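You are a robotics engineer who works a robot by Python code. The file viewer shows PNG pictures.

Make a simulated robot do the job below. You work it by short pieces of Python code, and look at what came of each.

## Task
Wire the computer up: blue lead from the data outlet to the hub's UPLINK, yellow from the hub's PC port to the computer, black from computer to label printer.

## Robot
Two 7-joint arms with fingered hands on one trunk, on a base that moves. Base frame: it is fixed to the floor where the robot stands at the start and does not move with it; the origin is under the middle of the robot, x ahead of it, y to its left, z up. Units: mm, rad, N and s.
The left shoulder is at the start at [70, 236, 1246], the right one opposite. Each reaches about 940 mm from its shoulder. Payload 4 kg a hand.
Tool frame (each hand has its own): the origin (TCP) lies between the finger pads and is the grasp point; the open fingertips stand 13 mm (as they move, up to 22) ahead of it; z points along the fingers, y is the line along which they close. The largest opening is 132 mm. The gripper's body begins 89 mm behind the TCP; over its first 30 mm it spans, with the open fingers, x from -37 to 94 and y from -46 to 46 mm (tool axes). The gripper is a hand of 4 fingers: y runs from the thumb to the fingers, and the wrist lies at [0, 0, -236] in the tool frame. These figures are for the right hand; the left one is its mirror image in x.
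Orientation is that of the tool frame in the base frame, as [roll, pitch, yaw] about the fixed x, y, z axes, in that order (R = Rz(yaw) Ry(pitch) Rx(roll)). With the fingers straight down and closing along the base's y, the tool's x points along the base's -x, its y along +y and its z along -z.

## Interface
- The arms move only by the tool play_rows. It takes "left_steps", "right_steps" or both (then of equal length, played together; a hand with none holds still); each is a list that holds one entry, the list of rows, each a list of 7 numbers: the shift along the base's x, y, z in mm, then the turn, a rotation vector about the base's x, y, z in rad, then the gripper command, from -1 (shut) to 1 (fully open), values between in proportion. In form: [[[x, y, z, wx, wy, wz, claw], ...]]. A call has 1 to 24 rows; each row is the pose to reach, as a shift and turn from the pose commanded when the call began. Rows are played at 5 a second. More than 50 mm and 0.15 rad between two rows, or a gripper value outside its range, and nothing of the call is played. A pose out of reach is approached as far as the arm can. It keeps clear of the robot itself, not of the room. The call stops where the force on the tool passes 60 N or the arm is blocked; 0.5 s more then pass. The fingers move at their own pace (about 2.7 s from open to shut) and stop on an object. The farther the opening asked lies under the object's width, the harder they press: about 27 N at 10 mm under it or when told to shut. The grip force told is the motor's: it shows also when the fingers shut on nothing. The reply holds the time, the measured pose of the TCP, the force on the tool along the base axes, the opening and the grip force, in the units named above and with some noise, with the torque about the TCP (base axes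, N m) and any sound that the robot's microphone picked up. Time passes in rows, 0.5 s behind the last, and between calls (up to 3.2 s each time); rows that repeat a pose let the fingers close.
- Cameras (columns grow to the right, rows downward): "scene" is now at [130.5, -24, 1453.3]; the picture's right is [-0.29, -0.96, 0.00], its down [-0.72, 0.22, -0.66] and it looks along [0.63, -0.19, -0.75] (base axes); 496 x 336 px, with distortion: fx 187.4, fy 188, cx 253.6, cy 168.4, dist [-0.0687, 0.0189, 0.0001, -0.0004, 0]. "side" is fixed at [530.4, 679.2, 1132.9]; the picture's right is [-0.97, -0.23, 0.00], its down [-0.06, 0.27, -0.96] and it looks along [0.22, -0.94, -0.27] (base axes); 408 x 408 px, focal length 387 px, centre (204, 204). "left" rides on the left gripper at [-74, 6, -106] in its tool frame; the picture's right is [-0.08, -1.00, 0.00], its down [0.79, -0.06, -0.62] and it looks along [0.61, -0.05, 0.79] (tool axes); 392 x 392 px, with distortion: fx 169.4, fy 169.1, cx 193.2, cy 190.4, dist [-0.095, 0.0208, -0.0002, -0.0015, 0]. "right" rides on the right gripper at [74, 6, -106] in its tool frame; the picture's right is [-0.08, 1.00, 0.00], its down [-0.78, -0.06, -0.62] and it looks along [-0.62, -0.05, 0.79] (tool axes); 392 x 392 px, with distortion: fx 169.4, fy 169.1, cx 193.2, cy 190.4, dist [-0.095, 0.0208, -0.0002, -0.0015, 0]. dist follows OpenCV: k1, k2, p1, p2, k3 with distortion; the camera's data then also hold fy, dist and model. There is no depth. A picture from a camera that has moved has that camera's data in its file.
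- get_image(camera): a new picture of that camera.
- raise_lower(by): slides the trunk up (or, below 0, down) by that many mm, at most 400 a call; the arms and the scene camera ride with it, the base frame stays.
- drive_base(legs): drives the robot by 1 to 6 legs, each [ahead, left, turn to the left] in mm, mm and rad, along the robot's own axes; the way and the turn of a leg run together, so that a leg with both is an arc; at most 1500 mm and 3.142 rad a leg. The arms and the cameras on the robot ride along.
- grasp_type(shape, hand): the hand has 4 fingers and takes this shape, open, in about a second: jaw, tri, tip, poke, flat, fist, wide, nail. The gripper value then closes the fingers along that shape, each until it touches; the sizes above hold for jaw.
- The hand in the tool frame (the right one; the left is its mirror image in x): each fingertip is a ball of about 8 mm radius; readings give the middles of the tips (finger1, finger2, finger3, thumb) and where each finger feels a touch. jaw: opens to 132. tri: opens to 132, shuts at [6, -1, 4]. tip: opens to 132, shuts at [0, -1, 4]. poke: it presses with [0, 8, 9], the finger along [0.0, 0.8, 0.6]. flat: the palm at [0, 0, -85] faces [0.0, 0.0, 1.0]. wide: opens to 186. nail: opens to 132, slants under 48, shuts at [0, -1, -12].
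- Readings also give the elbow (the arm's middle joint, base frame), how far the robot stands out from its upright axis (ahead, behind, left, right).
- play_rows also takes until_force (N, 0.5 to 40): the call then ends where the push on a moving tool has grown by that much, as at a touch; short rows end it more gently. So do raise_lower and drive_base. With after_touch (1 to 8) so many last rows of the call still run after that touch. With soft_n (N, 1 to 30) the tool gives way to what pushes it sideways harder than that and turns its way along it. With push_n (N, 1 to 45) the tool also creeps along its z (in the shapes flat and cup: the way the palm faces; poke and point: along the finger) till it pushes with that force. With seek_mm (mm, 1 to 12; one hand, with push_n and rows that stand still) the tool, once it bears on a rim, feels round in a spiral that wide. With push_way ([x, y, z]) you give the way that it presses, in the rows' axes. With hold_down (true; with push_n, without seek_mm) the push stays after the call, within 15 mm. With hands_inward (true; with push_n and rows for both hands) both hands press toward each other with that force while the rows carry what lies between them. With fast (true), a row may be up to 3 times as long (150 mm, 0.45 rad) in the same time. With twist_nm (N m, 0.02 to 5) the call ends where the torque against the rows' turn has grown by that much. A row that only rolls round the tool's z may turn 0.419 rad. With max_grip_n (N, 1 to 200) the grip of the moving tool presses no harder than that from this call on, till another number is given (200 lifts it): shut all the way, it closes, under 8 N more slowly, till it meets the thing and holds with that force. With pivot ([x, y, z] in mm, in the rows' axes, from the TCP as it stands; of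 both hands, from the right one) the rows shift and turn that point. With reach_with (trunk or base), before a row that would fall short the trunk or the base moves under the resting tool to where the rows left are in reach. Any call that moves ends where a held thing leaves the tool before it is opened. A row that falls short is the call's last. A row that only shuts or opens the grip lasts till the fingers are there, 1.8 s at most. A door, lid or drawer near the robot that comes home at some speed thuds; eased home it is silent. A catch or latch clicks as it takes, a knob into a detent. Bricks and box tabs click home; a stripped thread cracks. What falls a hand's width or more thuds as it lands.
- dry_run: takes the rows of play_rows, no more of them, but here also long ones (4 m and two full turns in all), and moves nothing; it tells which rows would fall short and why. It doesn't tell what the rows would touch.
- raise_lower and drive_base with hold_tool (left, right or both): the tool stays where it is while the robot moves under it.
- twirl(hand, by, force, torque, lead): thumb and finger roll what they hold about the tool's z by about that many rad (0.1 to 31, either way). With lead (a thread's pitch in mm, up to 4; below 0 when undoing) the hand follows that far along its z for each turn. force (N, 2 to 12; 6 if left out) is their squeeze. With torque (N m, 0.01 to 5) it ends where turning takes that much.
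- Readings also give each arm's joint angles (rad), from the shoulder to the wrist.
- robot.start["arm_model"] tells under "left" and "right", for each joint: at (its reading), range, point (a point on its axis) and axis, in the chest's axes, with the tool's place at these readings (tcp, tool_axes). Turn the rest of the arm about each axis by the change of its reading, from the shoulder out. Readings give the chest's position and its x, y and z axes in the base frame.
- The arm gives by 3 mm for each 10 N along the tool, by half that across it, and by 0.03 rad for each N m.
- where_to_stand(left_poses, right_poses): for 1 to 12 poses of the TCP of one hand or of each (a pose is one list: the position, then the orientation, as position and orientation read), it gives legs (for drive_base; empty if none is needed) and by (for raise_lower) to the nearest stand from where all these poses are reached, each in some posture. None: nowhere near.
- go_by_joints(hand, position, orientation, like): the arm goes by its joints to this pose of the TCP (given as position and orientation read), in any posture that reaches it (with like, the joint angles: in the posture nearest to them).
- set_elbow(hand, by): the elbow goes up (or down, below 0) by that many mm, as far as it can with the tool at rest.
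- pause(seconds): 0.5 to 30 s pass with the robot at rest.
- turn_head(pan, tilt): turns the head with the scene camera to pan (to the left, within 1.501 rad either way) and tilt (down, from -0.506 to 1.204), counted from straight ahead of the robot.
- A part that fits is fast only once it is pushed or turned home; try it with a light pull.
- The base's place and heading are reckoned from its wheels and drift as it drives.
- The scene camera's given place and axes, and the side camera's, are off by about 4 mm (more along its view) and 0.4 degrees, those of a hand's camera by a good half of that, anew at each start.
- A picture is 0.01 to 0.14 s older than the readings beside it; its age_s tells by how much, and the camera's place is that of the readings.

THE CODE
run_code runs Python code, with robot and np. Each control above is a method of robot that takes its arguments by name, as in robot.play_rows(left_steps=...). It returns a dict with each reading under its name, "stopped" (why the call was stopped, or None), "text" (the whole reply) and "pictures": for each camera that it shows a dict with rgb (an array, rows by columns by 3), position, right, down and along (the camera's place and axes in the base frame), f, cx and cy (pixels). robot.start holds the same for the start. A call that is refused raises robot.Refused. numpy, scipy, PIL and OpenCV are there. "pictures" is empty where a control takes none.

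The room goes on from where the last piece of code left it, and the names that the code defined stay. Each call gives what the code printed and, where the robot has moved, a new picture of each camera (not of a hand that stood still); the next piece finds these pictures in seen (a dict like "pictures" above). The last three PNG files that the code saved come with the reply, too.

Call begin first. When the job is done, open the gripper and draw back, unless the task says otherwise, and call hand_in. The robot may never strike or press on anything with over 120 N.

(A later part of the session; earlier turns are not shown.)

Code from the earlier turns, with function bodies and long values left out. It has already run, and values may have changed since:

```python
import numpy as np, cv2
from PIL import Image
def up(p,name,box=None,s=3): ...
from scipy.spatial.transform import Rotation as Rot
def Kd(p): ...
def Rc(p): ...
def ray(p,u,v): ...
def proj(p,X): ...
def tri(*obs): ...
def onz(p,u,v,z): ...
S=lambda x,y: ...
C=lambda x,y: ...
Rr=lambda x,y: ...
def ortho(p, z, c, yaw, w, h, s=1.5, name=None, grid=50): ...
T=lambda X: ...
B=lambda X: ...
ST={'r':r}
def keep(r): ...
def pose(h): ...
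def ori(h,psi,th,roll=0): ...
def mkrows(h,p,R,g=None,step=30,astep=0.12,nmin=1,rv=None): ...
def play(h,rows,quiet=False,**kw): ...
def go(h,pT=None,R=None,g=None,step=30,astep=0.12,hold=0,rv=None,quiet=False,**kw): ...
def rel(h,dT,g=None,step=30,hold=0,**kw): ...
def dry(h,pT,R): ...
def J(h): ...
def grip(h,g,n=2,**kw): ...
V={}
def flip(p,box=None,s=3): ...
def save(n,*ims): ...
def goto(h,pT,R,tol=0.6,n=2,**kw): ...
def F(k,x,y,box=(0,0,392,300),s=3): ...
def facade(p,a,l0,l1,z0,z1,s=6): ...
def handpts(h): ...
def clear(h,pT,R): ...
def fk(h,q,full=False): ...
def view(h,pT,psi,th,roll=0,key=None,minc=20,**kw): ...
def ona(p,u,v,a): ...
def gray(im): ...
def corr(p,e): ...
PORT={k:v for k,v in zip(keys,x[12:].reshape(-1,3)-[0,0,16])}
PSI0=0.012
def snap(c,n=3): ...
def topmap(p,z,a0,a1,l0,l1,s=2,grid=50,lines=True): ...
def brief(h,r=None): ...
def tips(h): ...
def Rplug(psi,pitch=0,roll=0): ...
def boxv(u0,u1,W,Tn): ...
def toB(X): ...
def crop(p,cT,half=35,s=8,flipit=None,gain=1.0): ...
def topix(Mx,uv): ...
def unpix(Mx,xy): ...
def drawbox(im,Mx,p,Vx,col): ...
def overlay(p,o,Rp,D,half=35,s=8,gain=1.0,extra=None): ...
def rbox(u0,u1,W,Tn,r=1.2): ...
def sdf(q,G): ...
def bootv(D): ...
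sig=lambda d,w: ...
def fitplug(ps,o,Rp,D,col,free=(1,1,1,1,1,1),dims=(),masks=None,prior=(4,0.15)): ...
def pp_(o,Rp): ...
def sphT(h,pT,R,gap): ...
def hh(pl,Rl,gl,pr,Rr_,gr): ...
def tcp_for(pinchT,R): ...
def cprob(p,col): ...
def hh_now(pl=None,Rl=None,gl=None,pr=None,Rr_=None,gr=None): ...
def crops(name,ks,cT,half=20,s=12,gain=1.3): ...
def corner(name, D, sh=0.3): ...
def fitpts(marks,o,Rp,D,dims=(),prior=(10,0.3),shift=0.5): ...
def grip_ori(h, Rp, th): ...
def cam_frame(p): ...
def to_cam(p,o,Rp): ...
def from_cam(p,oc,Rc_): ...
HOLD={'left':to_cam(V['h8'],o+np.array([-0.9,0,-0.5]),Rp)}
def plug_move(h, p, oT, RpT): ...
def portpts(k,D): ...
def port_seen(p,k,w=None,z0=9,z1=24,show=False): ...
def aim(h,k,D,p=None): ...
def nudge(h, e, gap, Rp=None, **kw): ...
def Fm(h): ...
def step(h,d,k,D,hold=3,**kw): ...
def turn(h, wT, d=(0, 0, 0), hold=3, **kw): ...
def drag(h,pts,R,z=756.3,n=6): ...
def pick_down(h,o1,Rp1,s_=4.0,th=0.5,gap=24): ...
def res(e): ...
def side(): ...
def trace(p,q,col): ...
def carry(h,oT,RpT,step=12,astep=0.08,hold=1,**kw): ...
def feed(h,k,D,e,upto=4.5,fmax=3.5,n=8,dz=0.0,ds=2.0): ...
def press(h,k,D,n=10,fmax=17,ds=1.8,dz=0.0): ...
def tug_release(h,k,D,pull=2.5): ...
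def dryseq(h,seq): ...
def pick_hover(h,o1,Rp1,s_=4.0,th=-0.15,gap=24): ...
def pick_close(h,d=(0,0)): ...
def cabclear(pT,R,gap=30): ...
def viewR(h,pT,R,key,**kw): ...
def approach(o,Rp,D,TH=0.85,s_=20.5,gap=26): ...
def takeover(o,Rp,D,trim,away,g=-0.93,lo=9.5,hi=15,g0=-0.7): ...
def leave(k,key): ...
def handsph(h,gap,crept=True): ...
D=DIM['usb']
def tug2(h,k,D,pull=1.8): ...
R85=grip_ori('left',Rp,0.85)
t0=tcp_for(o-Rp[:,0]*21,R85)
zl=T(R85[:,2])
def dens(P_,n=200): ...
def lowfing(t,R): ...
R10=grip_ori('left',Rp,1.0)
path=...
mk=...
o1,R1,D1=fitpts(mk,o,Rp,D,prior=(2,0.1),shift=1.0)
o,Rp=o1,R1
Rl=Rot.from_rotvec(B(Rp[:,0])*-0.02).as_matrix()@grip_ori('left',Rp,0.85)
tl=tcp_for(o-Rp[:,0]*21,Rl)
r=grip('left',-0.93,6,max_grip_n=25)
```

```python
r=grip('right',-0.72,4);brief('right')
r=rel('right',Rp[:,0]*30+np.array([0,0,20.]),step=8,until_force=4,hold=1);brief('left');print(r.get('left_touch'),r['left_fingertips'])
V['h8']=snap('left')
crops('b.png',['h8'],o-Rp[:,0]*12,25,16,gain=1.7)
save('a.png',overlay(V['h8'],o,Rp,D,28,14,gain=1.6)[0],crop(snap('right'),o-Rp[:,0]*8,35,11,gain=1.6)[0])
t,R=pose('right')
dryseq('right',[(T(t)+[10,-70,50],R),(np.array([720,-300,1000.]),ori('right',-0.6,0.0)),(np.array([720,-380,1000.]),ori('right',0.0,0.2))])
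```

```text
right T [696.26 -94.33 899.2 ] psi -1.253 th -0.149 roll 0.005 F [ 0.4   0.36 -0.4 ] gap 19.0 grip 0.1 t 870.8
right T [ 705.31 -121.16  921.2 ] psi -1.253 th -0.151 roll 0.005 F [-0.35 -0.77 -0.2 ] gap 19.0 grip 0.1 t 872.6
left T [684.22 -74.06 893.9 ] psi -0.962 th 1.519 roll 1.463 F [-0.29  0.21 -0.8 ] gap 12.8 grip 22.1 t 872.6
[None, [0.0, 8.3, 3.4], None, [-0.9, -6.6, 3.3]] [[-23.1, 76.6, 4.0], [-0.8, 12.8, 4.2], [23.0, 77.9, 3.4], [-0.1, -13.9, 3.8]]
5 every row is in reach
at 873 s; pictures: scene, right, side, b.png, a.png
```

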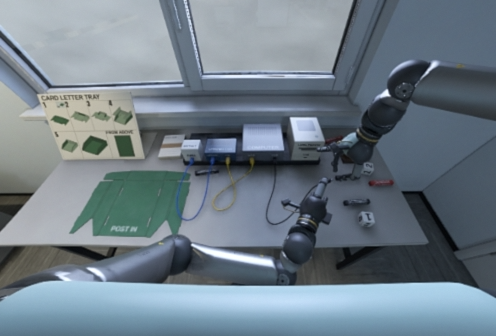

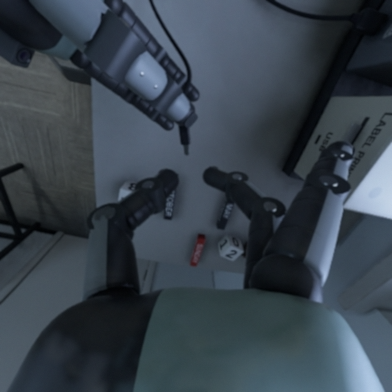

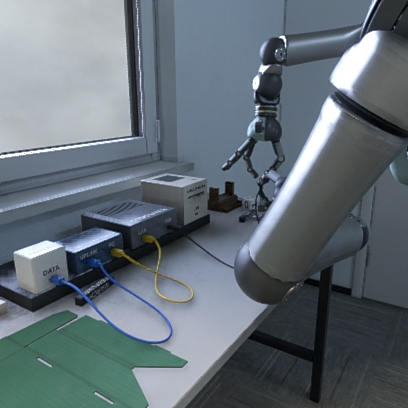

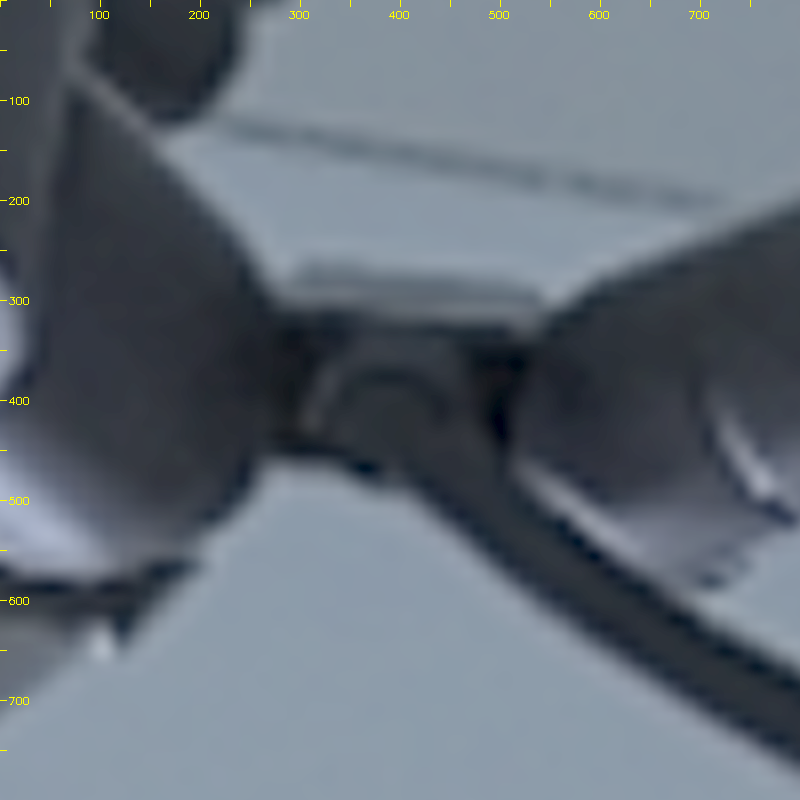

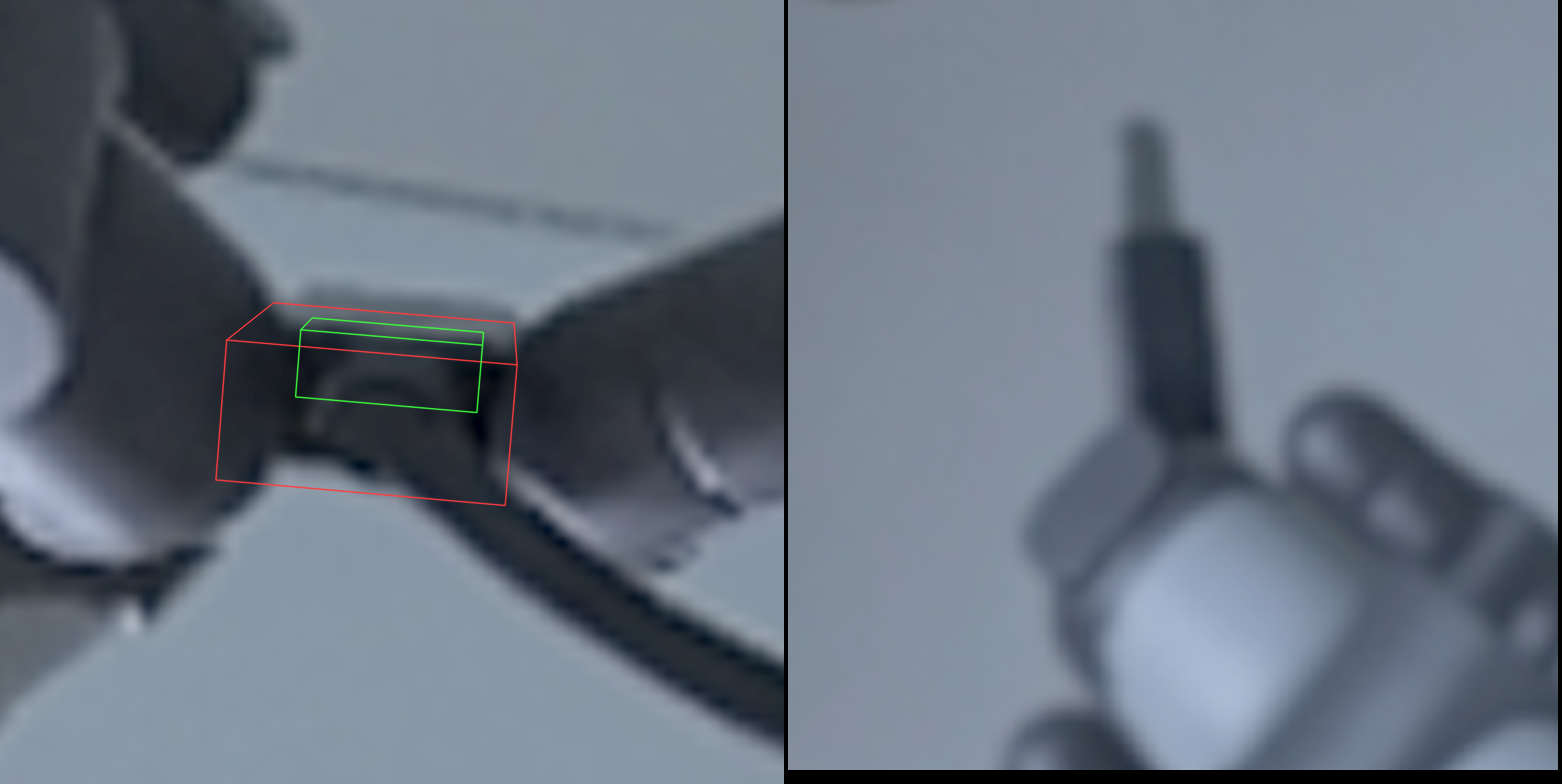

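```python
o1,R1,D1=fitpts({'h8':dict(rtl=(230,302),rtr=(562,330),rbl=(218,454),rbr=(550,482),ftl=(293,262),ftr=(548,284))},o,Rp,D,prior=([0.7,3,3],0.08),shift=0.01)
print((o1-o)@Rp,Rot.from_matrix(R1).as_euler('ZYX'))
HOLD['left']=to_cam(V['h8'],o1,R1)
r=rel('right',[10,-70,50],step=20,quiet=True)
r=go('right',[720,-300,1000],ori('right',-0.6,0.0),quiet=True)
r=go('right',[720,-380,1000],ori('right',0.0,0.2),quiet=True);brief('right');J('right')
r=carry('left',[740,-70,880],Rplug(-1.1,0,0.75),quiet=True);brief('left');J('left')
r=carry('left',[775,-55,855],Rplug(-0.7,0,0),quiet=True);brief('left');J('left');print(r.get('left_touch'))
p=snap('left');t,R=plug_move('left',p,PORT['prn']+[-45,0,8],Rplug(PSI0));t2,R2=plug_move('left',p,PORT['prn']+[3,0,0],Rplug(PSI0))
dryseq('left',[(t,R),(t2,R2)]);print(t2,clear('left',t2,R2))
```

```text
rms px 0.28 shifts [-0.  0.] sd [0.75 0.37 0.27] [1.01 0.68 0.99]
[-0.26 -0.96  1.56] [-1.24 -0.03  1.49]
right T [ 718.24 -379.32  999.2 ] psi 0.003 th 0.203 roll -0.002 F [-1.31 -0.49 -0.7 ] gap 19.0 grip 0.1 t 877.5
right [2.553, 1.316, -2.416, 1.681, -1.466, 0.166, 0.291] elbow [ 372.95 -413.86 1275.5 ]
left T [729.49 -49.49 881.2 ] psi -1.099 th 0.985 roll 0.735 F [ 0.01 -0.32  0.5 ] gap 12.8 grip 21.8 t 880.4
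left [0.415, 0.017, -1.271, 1.859, 0.721, -1.07, -2.388] elbow [438.17 365.58 881.  ]
left T [757.85 -37.95 854.5 ] psi -0.700 th 0.838 roll -0.027 F [ 0.25  0.2  -0.1 ] gap 12.7 grip 22.0 t 884.1
left [0.272, -0.112, -0.785, 1.799, -0.089, -1.227, -1.325] elbow [404.33 327.55 871.9 ]
[None, [-0.4, 8.6, 4.4], None, [0.0, -6.5, 2.6]]
3 every row is in reach
[869.63 -68.2  791.12] (np.float64(34.5), np.float64(-5.0))
at 884 s; pictures: scene, right, left, side
```

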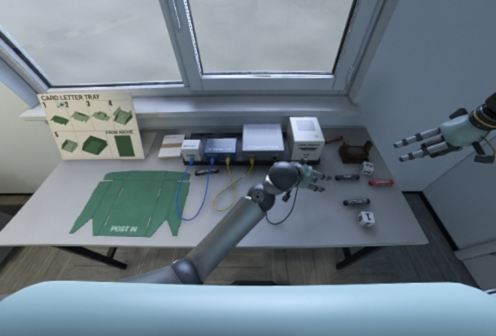

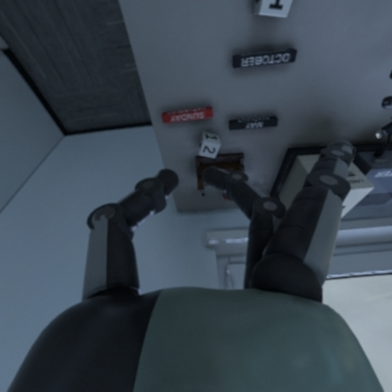

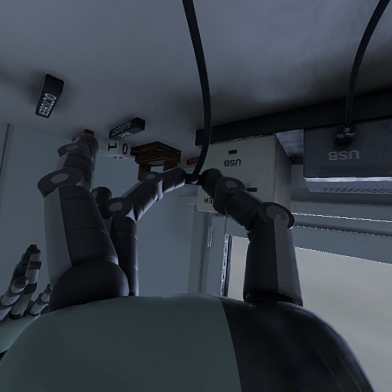

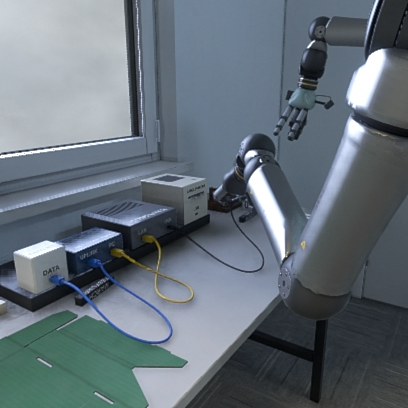

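```python
r=robot.set_elbow(hand='left',by=100);keep(r);brief('left');J('left')
p=snap('left');t,R=plug_move('left',p,PORT['prn']+[-45,0,15],Rplug(PSI0));t2,R2=plug_move('left',p,PORT['prn']+[3,0,0],Rplug(PSI0))
dryseq('left',[(t,R),(t2,R2)])
r=carry('left',PORT['prn']+[-40,0,22],Rplug(PSI0),quiet=True,hold=3);brief('left');J('left')
e,p,o,Rp,Ps=aim('left','prn',D);V['n1']=p
im1=overlay(p,o,Rp,D,32,12,gain=1.5,extra=portpts('prn',D))[0]
r=carry('left',PORT['prn']+[-22,0,0],Rplug(PSI0),step=6,until_force=4,hold=3,quiet=True);brief('left');J('left');print(r.get('left_touch'))
e,p,o,Rp,Ps=aim('left','prn',D);V['n2']=p
crops('b.png',['n2'],o-Rp[:,0]*15,25,16,gain=1.7)
save('a.png',im1,overlay(p,o,Rp,D,32,12,gain=1.5)[0])
```

```text
left T [758.34 -37.56 855.8 ] psi -0.698 th 0.840 roll -0.022 F [ 0.79 -0.98  0.7 ] gap 12.7 grip 22.6 t 885.9
left [0.822, 0.152, -1.183, 1.763, -0.723, -1.049, -0.105] elbow [554.5  414.51 967.5 ]
3 every row is in reach
left T [825.03 -67.86 814.9 ] psi 0.013 th 0.836 roll -0.024 F [ 0.28 -0.75  0.1 ] gap 12.7 grip 22.4 t 888.5
left [0.915, -0.223, -1.4, 1.201, -0.26, -1.421, 0.119] elbow [558.18 282.47 998.2 ]
tip-port [-32.06  -3.76  25.07] match 0.40 shift [ 5.62 -1.75] psi -0.004 pitch -0.003 roll -0.002
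left T [844.64 -71.22 791.8 ] psi 0.018 th 0.839 roll -0.022 F [-0.11 -0.57  0.3 ] gap 12.7 grip 21.8 t 890.4
left [0.932, -0.264, -1.442, 1.058, -0.227, -1.319, 0.126] elbow [ 554.57  269.82 1003.2 ]
[None, [0.3, 9.0, 3.8], None, [0.0, -6.8, 3.2]]
tip-port [-12.74  -1.23  -1.01] match 0.79 shift [0.57 0.71] psi 0.003 pitch -0.000 roll -0.000
at 890 s; pictures: scene, left, side, b.png, a.png
```

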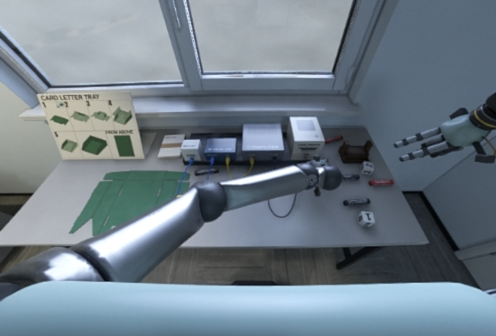

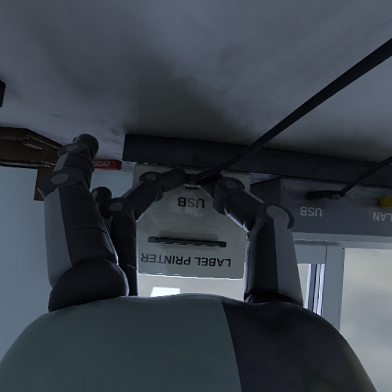

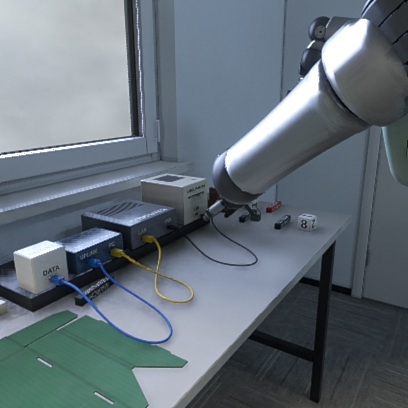

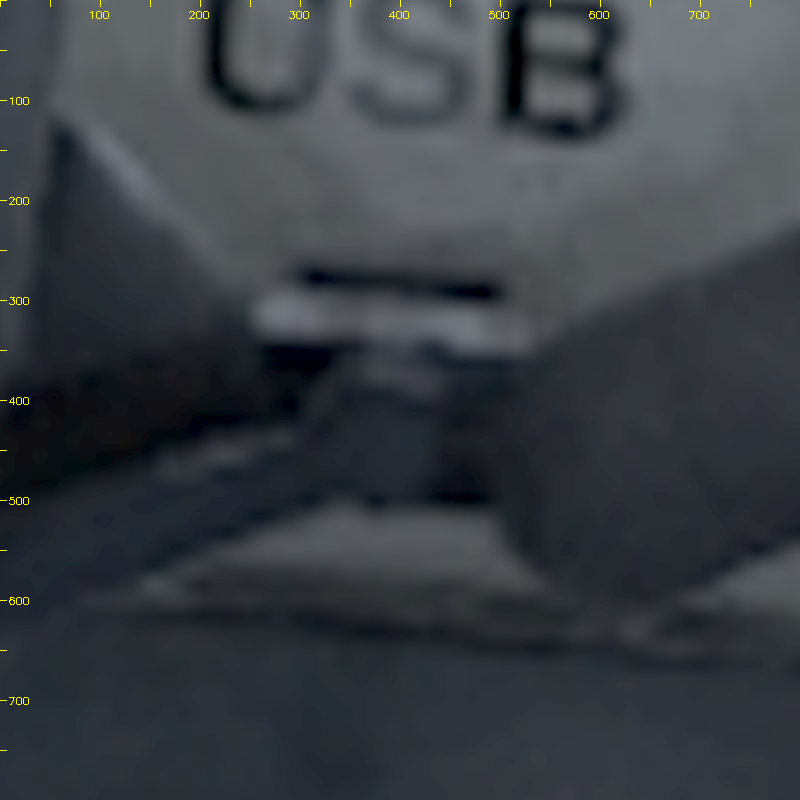

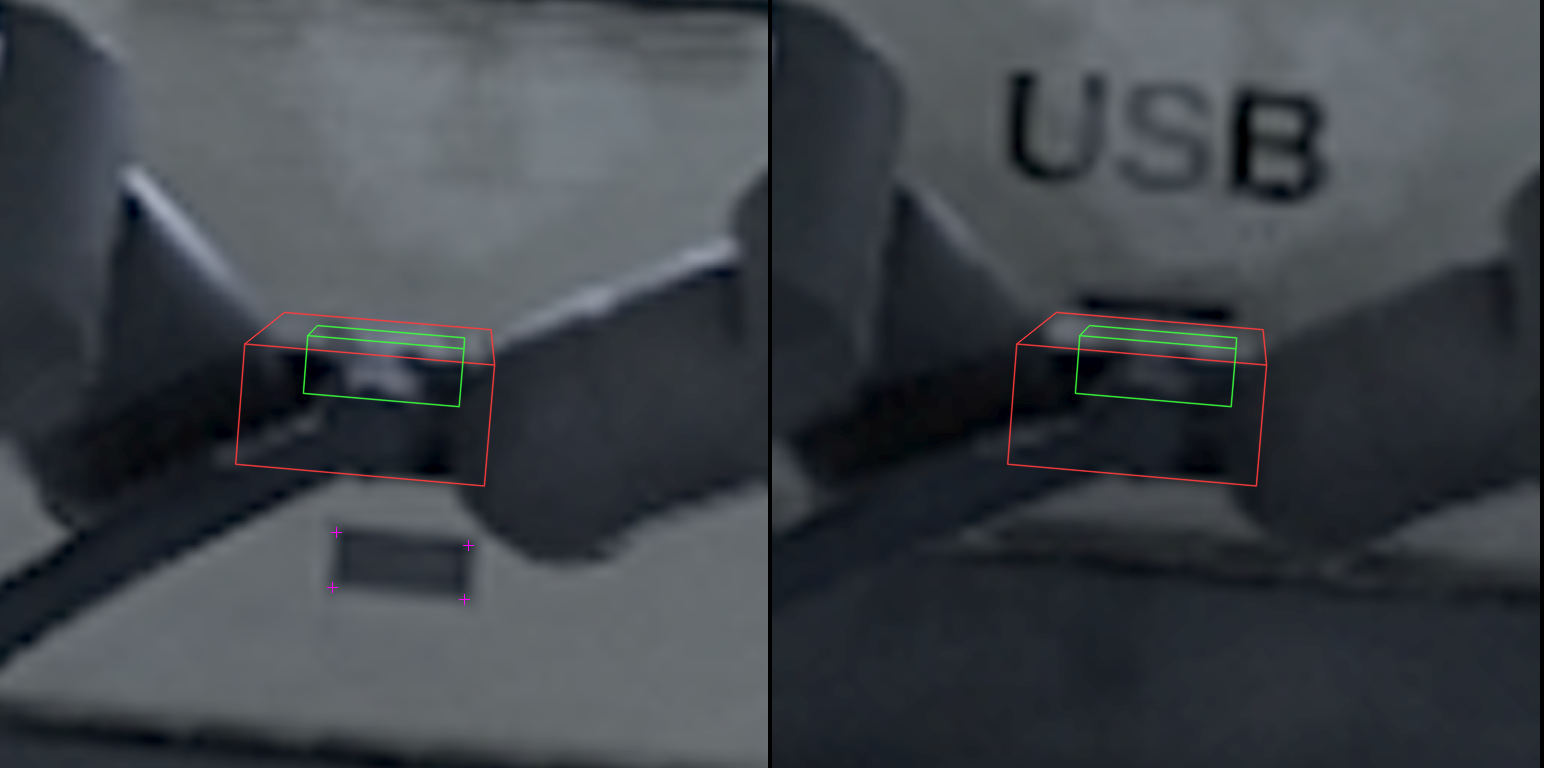

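```python
o1,R1,D1=fitpts({'n2':dict(rtl=(213,335),rtr=(545,362),rbl=(202,487),rbr=(533,513),ftl=(275,288),ftr=(528,308))},o,Rp,D,prior=([0.7,3,3],0.08),shift=0.01)
print((o1-o)@Rp,Rot.from_matrix(R1).as_euler('ZYX'))
HOLD['left']=to_cam(V['n2'],o1,R1)
e,p,o,Rp,Ps=aim('left','prn',D)
r=nudge('left',e,7,Rp,until_force=4);e,p,o,Rp,Ps=aim('left','prn',D)
e,p,o,Rp,Ps=feed('left','prn',D,e,upto=3,fmax=3.5,dz=0.0,ds=1.6,n=9)
save('a.png',overlay(p,o,Rp,D,30,14,gain=1.7,extra=portpts('prn',D)+(Ps-PORT['prn']))[0],crop(side(),PORT['prn'],30,14,gain=1.3)[0])
```

```text
rms px 0.28 shifts [0. 0.] sd [0.74 0.43 0.27] [1.   0.68 1.08]
[-0.24  0.15  0.41] [ 0.02 -0.01 -0.01]
tip-port [-12.97  -1.03  -0.46] match 0.79 shift [0.57 0.72] psi 0.008 pitch 0.015 roll -0.005
left T [849.94 -68.82 791.5 ] psi 0.013 th 0.826 roll -0.014 F [-0.24  0.66  0.  ] gap 12.8 grip 22.5 t 891.6
tip-port [-7.45  0.95  0.09] match 0.78 shift [ 0.08 -0.69] psi 0.001 pitch 0.001 roll 0.003
TCP [851.93 -69.57 791.7 ] F [ 0.25 -0.27 -0.1 ] tq [-0.    0.01  0.01] touch [None, [-0.1, 9.0, 4.3], None, [-0.2, -6.9, 2.1]] grip 22.4 
tip-port [-4.43  0.79 -0.48] match 0.76 shift [0.26 0.23] psi -0.000 pitch 0.002 roll 0.004
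TCP [852.77 -70.11 792.2 ] F [-1.44  0.65 -0.3 ] tq [-0.    0.04  0.02] touch [None, [0.6, 8.7, 4.1], None, [-0.3, -7.4, 3.1]] grip 22.7 
tip-port [-4.47 -0.14  0.41] match 0.75 shift [0.67 0.46] psi 0.001 pitch 0.003 roll 0.004
TCP [852.92 -69.09 791.9 ] F [-2.6   0.04 -0.04] tq [-0.02 -0.02 -0.02] touch [None, [0.1, 8.7, 3.5], None, [0.4, -7.7, 2.4]] grip 22.2 
tip-port [-3.19  0.11  0.48] match 0.75 shift [0.03 0.78] psi 0.001 pitch 0.003 roll 0.002
TCP [854.37 -69.83 791.2 ] F [-4.64 -0.04 -0.3 ] tq [-0.01 -0.   -0.01] touch [None, [0.6, 8.4, 3.6], None, [0.3, -7.2, 3.2]] grip 22.4 
tip-port [-3.77 -0.15 -0.21] match 0.76 shift [-0.35 -0.3 ] psi 0.001 pitch 0.003 roll 0.005
at 895 s; pictures: scene, left, side, a.png
```

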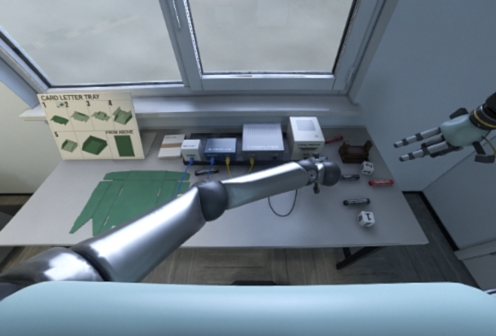

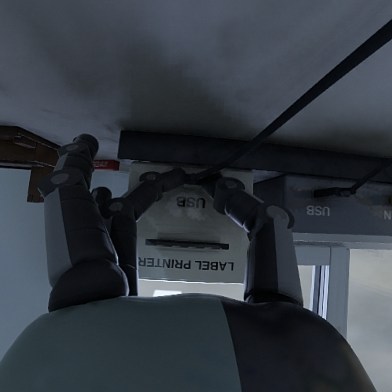

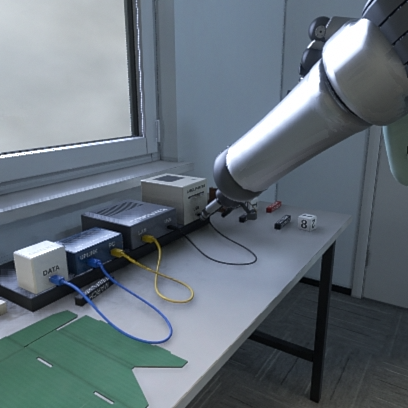

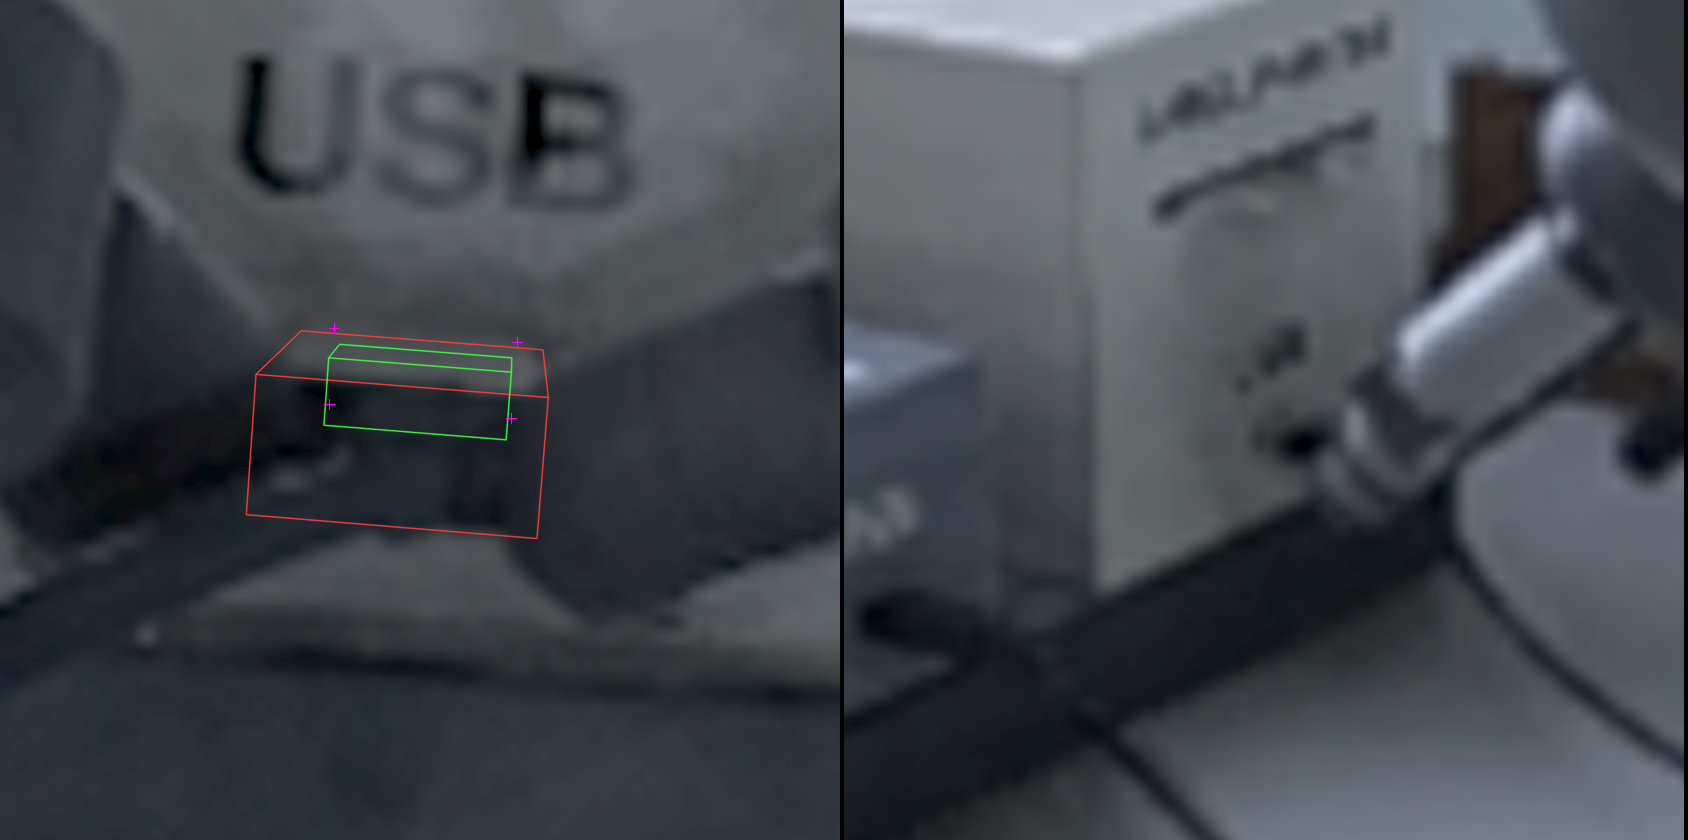

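```python
e,p,o,Rp,Ps=press('left','prn',D,n=4,fmax=8.5,ds=1.6)
save('a.png',overlay(p,o,Rp,D,30,14,gain=1.7,extra=portpts('prn',D)+(Ps-PORT['prn']))[0],crop(side(),PORT['prn'],30,14,gain=1.3)[0])
```

```text
TCP [856.36 -68.87 791.6 ] F [-6.24  0.06 -0.01] tq [-0.01 -0.   -0.01] touch [None, [-0.1, 8.9, 4.1], None, [-0.1, -7.2, 2.5]] grip 22.8 
tip-port [-1.15 -0.15 -0.23] match 0.75 shift [0.44 0.14] psi 0.000 pitch 0.002 roll 0.005
TCP [855.9  -71.07 791.4 ] F [-7.72  0.61 -0.02] tq [0.03 0.   0.04] touch [None, [0.1, 8.4, 3.7], None, [-0.3, -6.8, 2.5]] grip 23.2 
tip-port [-0.88 -0.75 -0.02] match 0.73 shift [-0.64  0.35] psi -0.000 pitch 0.002 roll 0.004
TCP [856.35 -71.12 791.7 ] F [-9.23  1.05  0.15] tq [-0.04 -0.    0.03] touch [None, [-0.1, 9.0, 4.0], None, [0.7, -7.4, 2.5]] grip 23.5 
tip-port [-0.47 -0.75  0.25] match 0.73 shift [-0.71  0.33] psi -0.001 pitch 0.002 roll 0.004
at 898 s; pictures: scene, side, a.png
```

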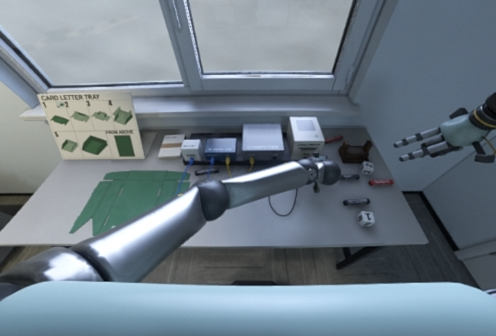

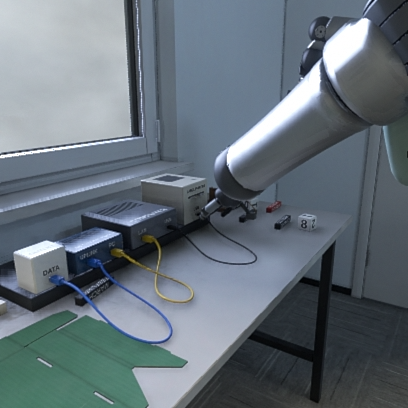

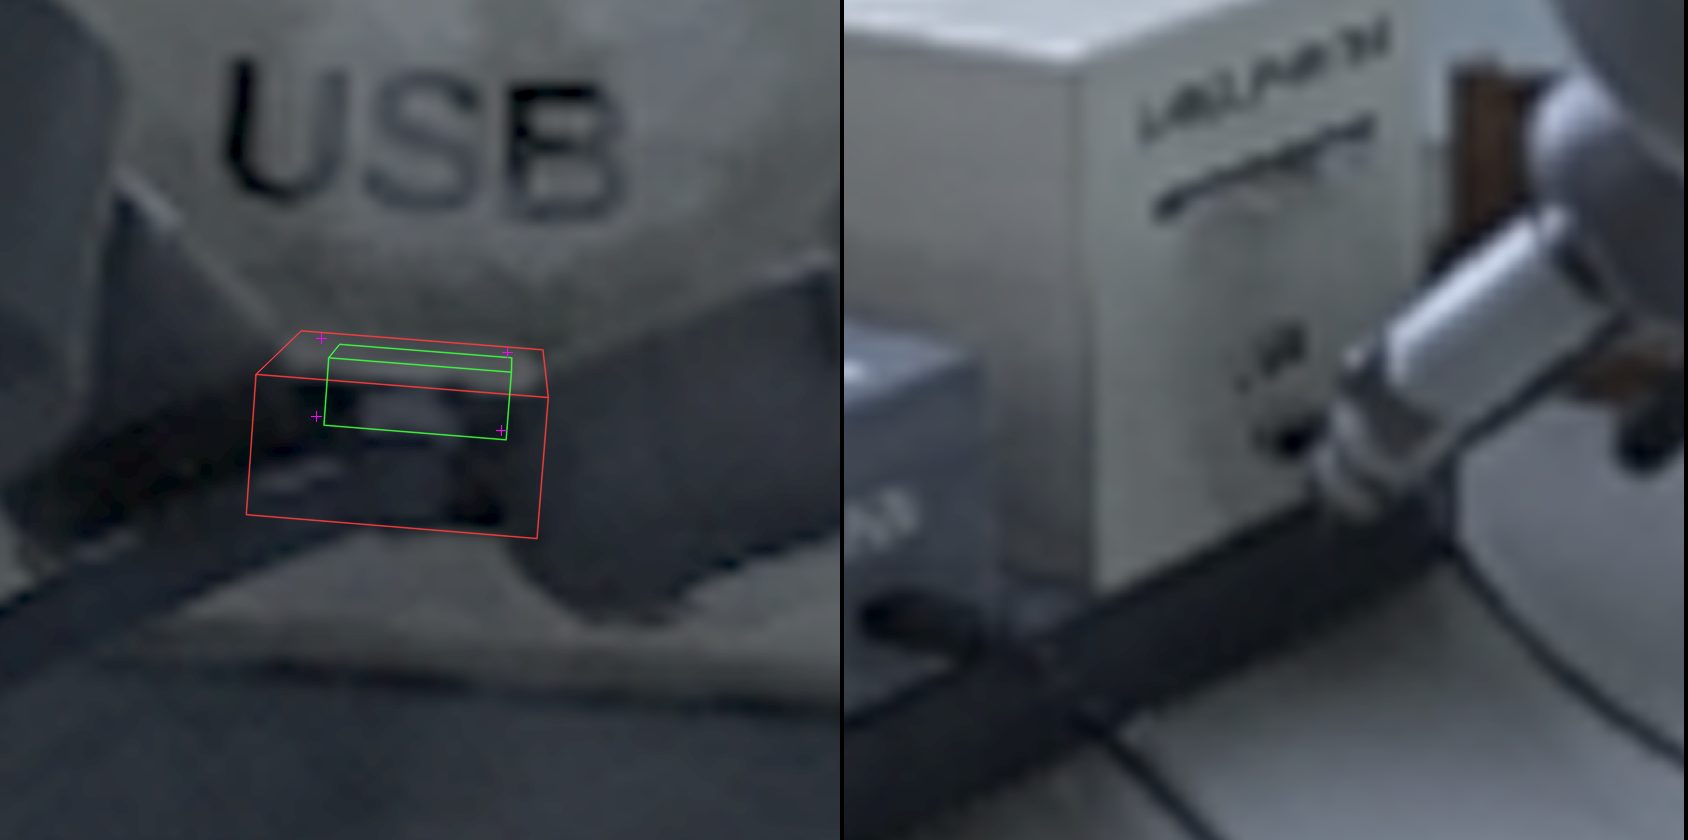

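```python
e,p,o,Rp,Ps=step('left',[1.5,0.6,0],'prn',D)
if 'heard' not in ST['r']['text']: e,p,o,Rp,Ps=press('left','prn',D,n=6,fmax=16,ds=1.6)
save('a.png',overlay(p,o,Rp,D,30,14,gain=1.7,extra=portpts('prn',D)+(Ps-PORT['prn']))[0],crop(side(),PORT['prn'],30,14,gain=1.3)[0])
```

```text
TCP [857.73 -70.82 791.8 ] F [-11.42   1.09  -0.19] tq [-0.01  0.02  0.04] touch [None, [-0.2, 7.4, 3.6], None, [-0.6, -6.7, 2.9]] grip 23.8 
tip-port [ 1.17 -1.03  0.55] match 0.72 shift [-0.7  -0.15] psi -0.004 pitch 0.001 roll 0.005
TCP [859.48 -69.21 791.4 ] F [-9.74 -0.02 -0.01] tq [-0.03  0.02  0.  ] touch [None, [-0.2, 9.0, 3.9], None, [0.1, -6.7, 2.7]] grip 23.8 ['heard: snap']
tip-port [ 3.92 -0.64  0.17] match 0.73 shift [-0.01 -0.62] psi -0.002 pitch 0.001 roll 0.002
at 900 s; pictures: scene, left, side, a.png
```

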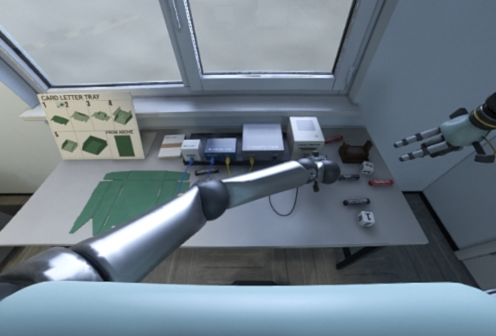

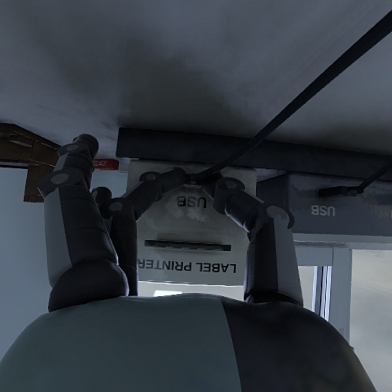

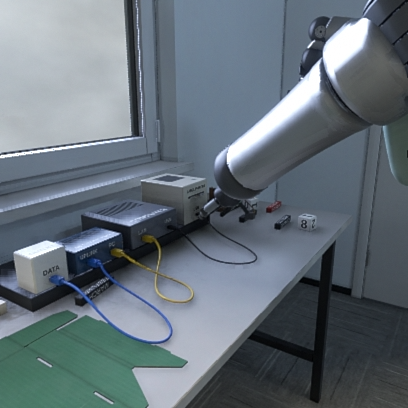

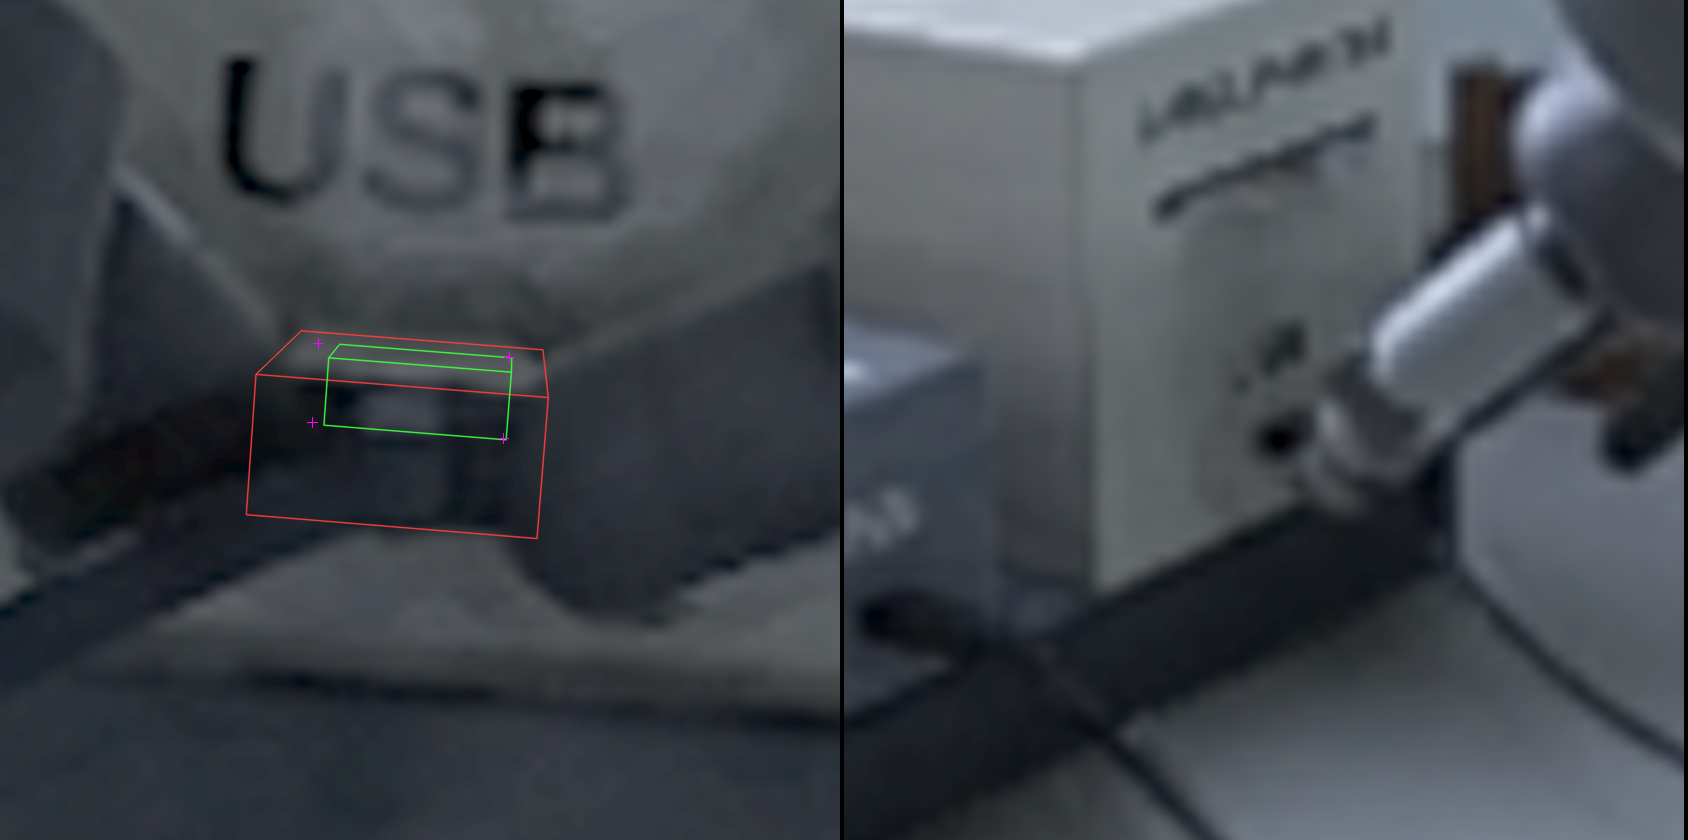

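```python
ok=tug2('left','prn',D);print(ok)
if ok:
    r=grip('left',-0.62,4)
    r=rel('left',[-5,0,20],step=5,until_force=5)
    r=rel('left',[-25,0,25],step=10,hold=1)
    view('left',[805,-70,815],-1.1,0.5,key='prnok',minc=5,g=-0.2);J('left')
    save('a.png',crop(V['prnok'],PORT['prn']+[-14,0,0],30,14,gain=1.7)[0],crop(side(),PORT['prn'],30,14,gain=1.3)[0])
```

```text
TCP [859.39 -68.7  791.5 ] F [-0.07 -1.32  0.72] tq [-0.03  0.02 -0.02] touch [None, [-0.6, 7.7, 4.6], None, [0.2, -7.2, 2.8]] grip 22.8 
tip-port [4.21 0.24 0.16] match 0.74 shift [-0.57  0.92] psi -0.001 pitch 0.002 roll 0.001
TCP [858.83 -69.77 790.3 ] F [ 2.36 -1.64  0.74] tq [ 0.   -0.01 -0.07] touch [None, [-0.4, 8.3, 3.2], None, [0.6, -8.6, 2.7]] grip 22.8 
tip-port [ 1.42  0.82 -0.26] match 0.76 shift [ 0.99 -0.53] psi 0.001 pitch 0.003 roll 0.005
left T [859.03 -70.01 790.1 ] psi 0.007 th 0.826 roll -0.015 F [ 0.65 -1.46  1.  ] gap 12.8 grip 23.2 t 902.4
True
left T [854.74 -68.52 811.3 ] psi 0.012 th 0.824 roll -0.014 F [-0.27  0.43  0.5 ] gap 23.6 grip 0.0 t 905.7
left T [830.04 -68.98 836.7 ] psi 0.011 th 0.827 roll -0.014 F [ 0.75  0.28 -0.2 ] gap 23.6 grip 0.2 t 907.0
skip [805, -70, 815] (np.float64(61.6), np.float64(-0.6))
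left [0.922, -0.237, -1.333, 1.21, -0.297, -1.454, 0.086] elbow [ 559.19  276.34 1004.  ]
Traceback (most recent call last):
  File "code159", line 7, in <module>
    save('a.png',crop(V['prnok'],PORT['prn']+[-14,0,0],30,14,gain=1.7)[0],crop(side(),PORT['prn'],30,14,gain=1.3)[0])
                      ~^^^^^^^^^
KeyError: 'prnok'
at 907 s; pictures: scene, left, side
```

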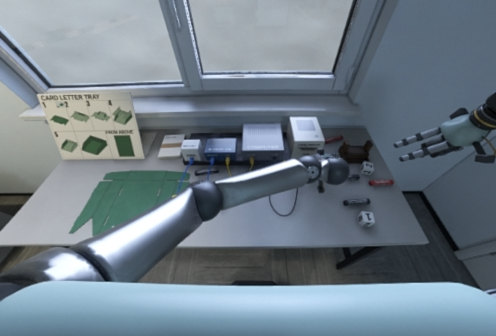

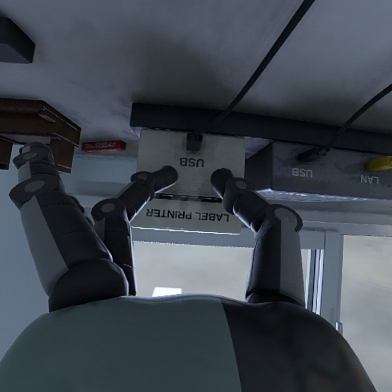

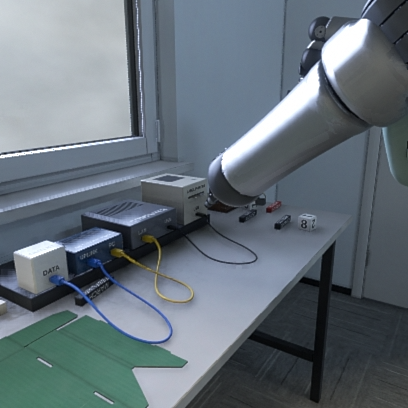

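```python
rel('left',[-45,0,10],step=15,quiet=True)
view('left',[785,-70,825],-1.0,0.55,key='f_prn',minc=8,g=-0.2);J('left')
go('left',[780,0,850],ori('left',-1.0,0.5),quiet=True)
view('left',[788,60,835],-1.0,0.45,key='f_usb',minc=8)
view('left',[788,165,835],-1.0,0.45,key='f_lan',minc=8)
view('left',[788,268,835],-1.0,0.45,key='f_pc',minc=8);J('left')
view('left',[788,335,835],-1.0,0.45,key='f_up',minc=8);J('left')
view('left',[830,410,850],0.0,0.15,key='f_data',minc=8);J('left')
ims=[crop(V['f_'+k],PORT[k]+[-14,0,4],28,9,gain=1.7)[0] for k in('data','up','pc','lan','usb','prn') if 'f_'+k in V]
Image.fromarray(np.vstack([np.hstack(ims[:3]),np.hstack(ims[3:])])).save('a.png')
```

```text
left [0.77, -0.204, -0.73, 1.236, -1.19, -1.049, -0.508] elbow [543.86 298.26 969.8 ]
left [1.121, 0.757, -1.182, 1.805, -1.244, -0.271, -0.133] elbow [ 539.94  608.67 1086.4 ]
left [1.091, 0.899, -1.148, 1.794, -1.218, -0.185, -0.262] elbow [ 507.71  644.99 1099.9 ]
left [1.571, 0.728, -1.672, 1.552, -1.368, -0.11, 0.817] elbow [ 571.76  597.16 1191.3 ]
at 923 s; pictures: scene, left, side, a.png
```

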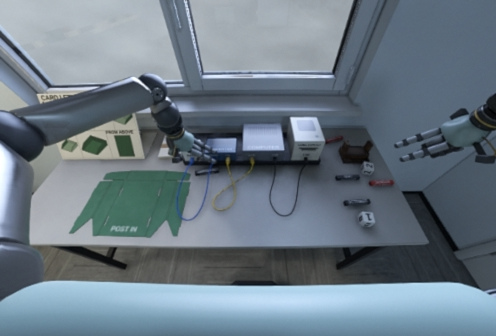

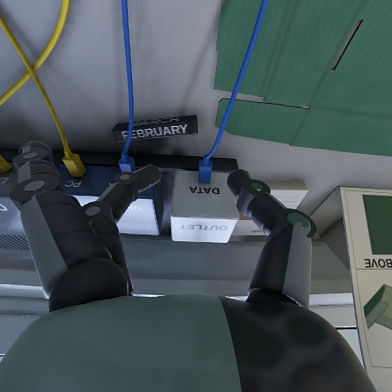

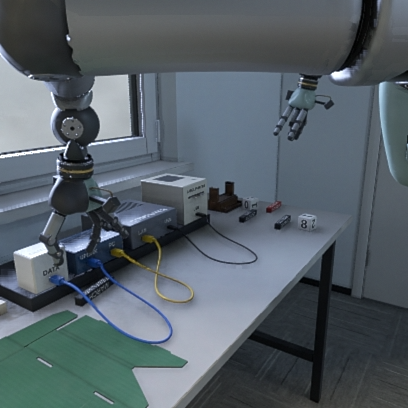

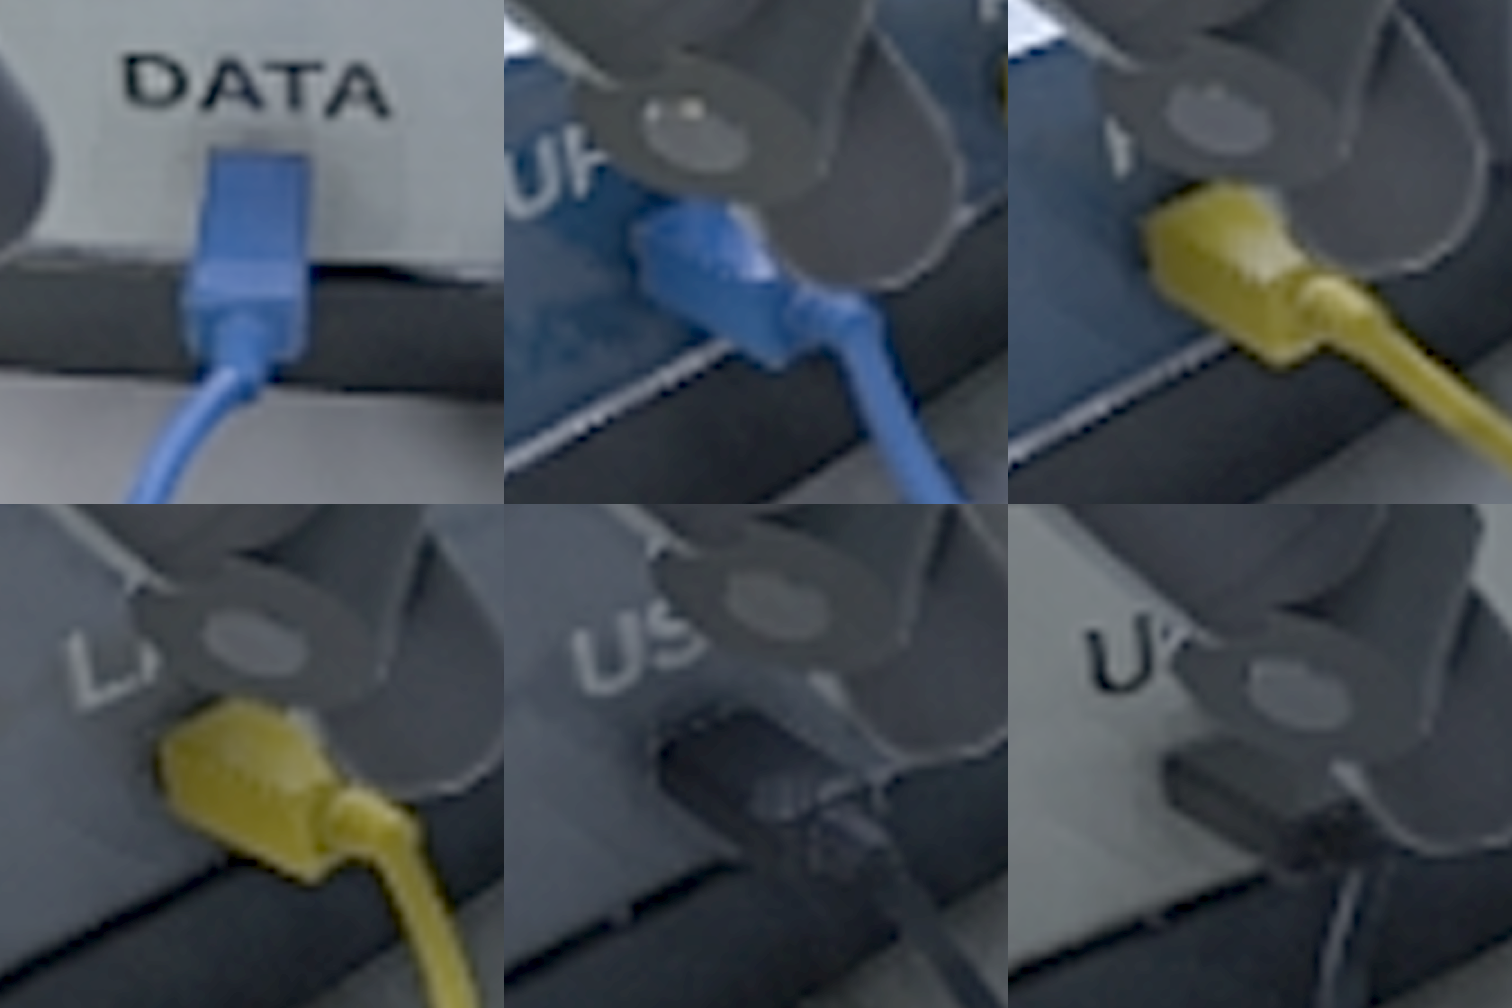

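```python
r=rel('left',[-40,0,50],step=15,quiet=True)
r=go('left',[740,330,980],ori('left',-0.4,0.3),quiet=True,g=1);r=grip('left',1,6);brief('left');J('left')
r=go('right',[700,-300,1010],ori('right',0.2,0.2),quiet=True,g=1);r=grip('right',1,6);brief('right');J('right')
r=robot.pause(seconds=3);keep(r);print([l for l in r['text'].split('\n') if 'heard' in l])
a0=robot.start['pictures']['side']['rgb'];a1=side()['rgb']
big=lambda im:cv2.resize(im[130:408],None,fx=2.3,fy=2.3,interpolation=cv2.INTER_CUBIC)
Image.fromarray(np.hstack([big(a0),big(a1)])).save('a.png')
s0=robot.start['pictures']['scene'];s1=snap('scene')
Image.fromarray(np.vstack([topmap(s0,745,500,1080,-520,950,1.1,grid=100,lines=False),topmap(s1,745,500,1080,-520,950,1.1,grid=100,lines=False)])).save('b.png')
```

```text
left T [738.48 329.87 979.1 ] psi -0.395 th 0.298 roll -0.002 F [-0.57 -0.75 -0.2 ] gap 132.0 grip 0.1 t 927.3
left [2.037, 0.81, -1.866, 2.128, -1.257, 0.058, 0.927] elbow [ 528.57  621.4  1305.2 ]
right T [ 697.55 -299.51 1009.2 ] psi 0.195 th 0.199 roll 0.003 F [0.12 0.26 0.5 ] gap 132.0 grip 0.0 t 929.8
right [2.594, 1.309, -2.384, 1.918, -1.48, 0.213, 0.346] elbow [ 370.3  -409.62 1277.7 ]
[]
at 933 s; pictures: scene, right, left, side, a.png, b.png
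```

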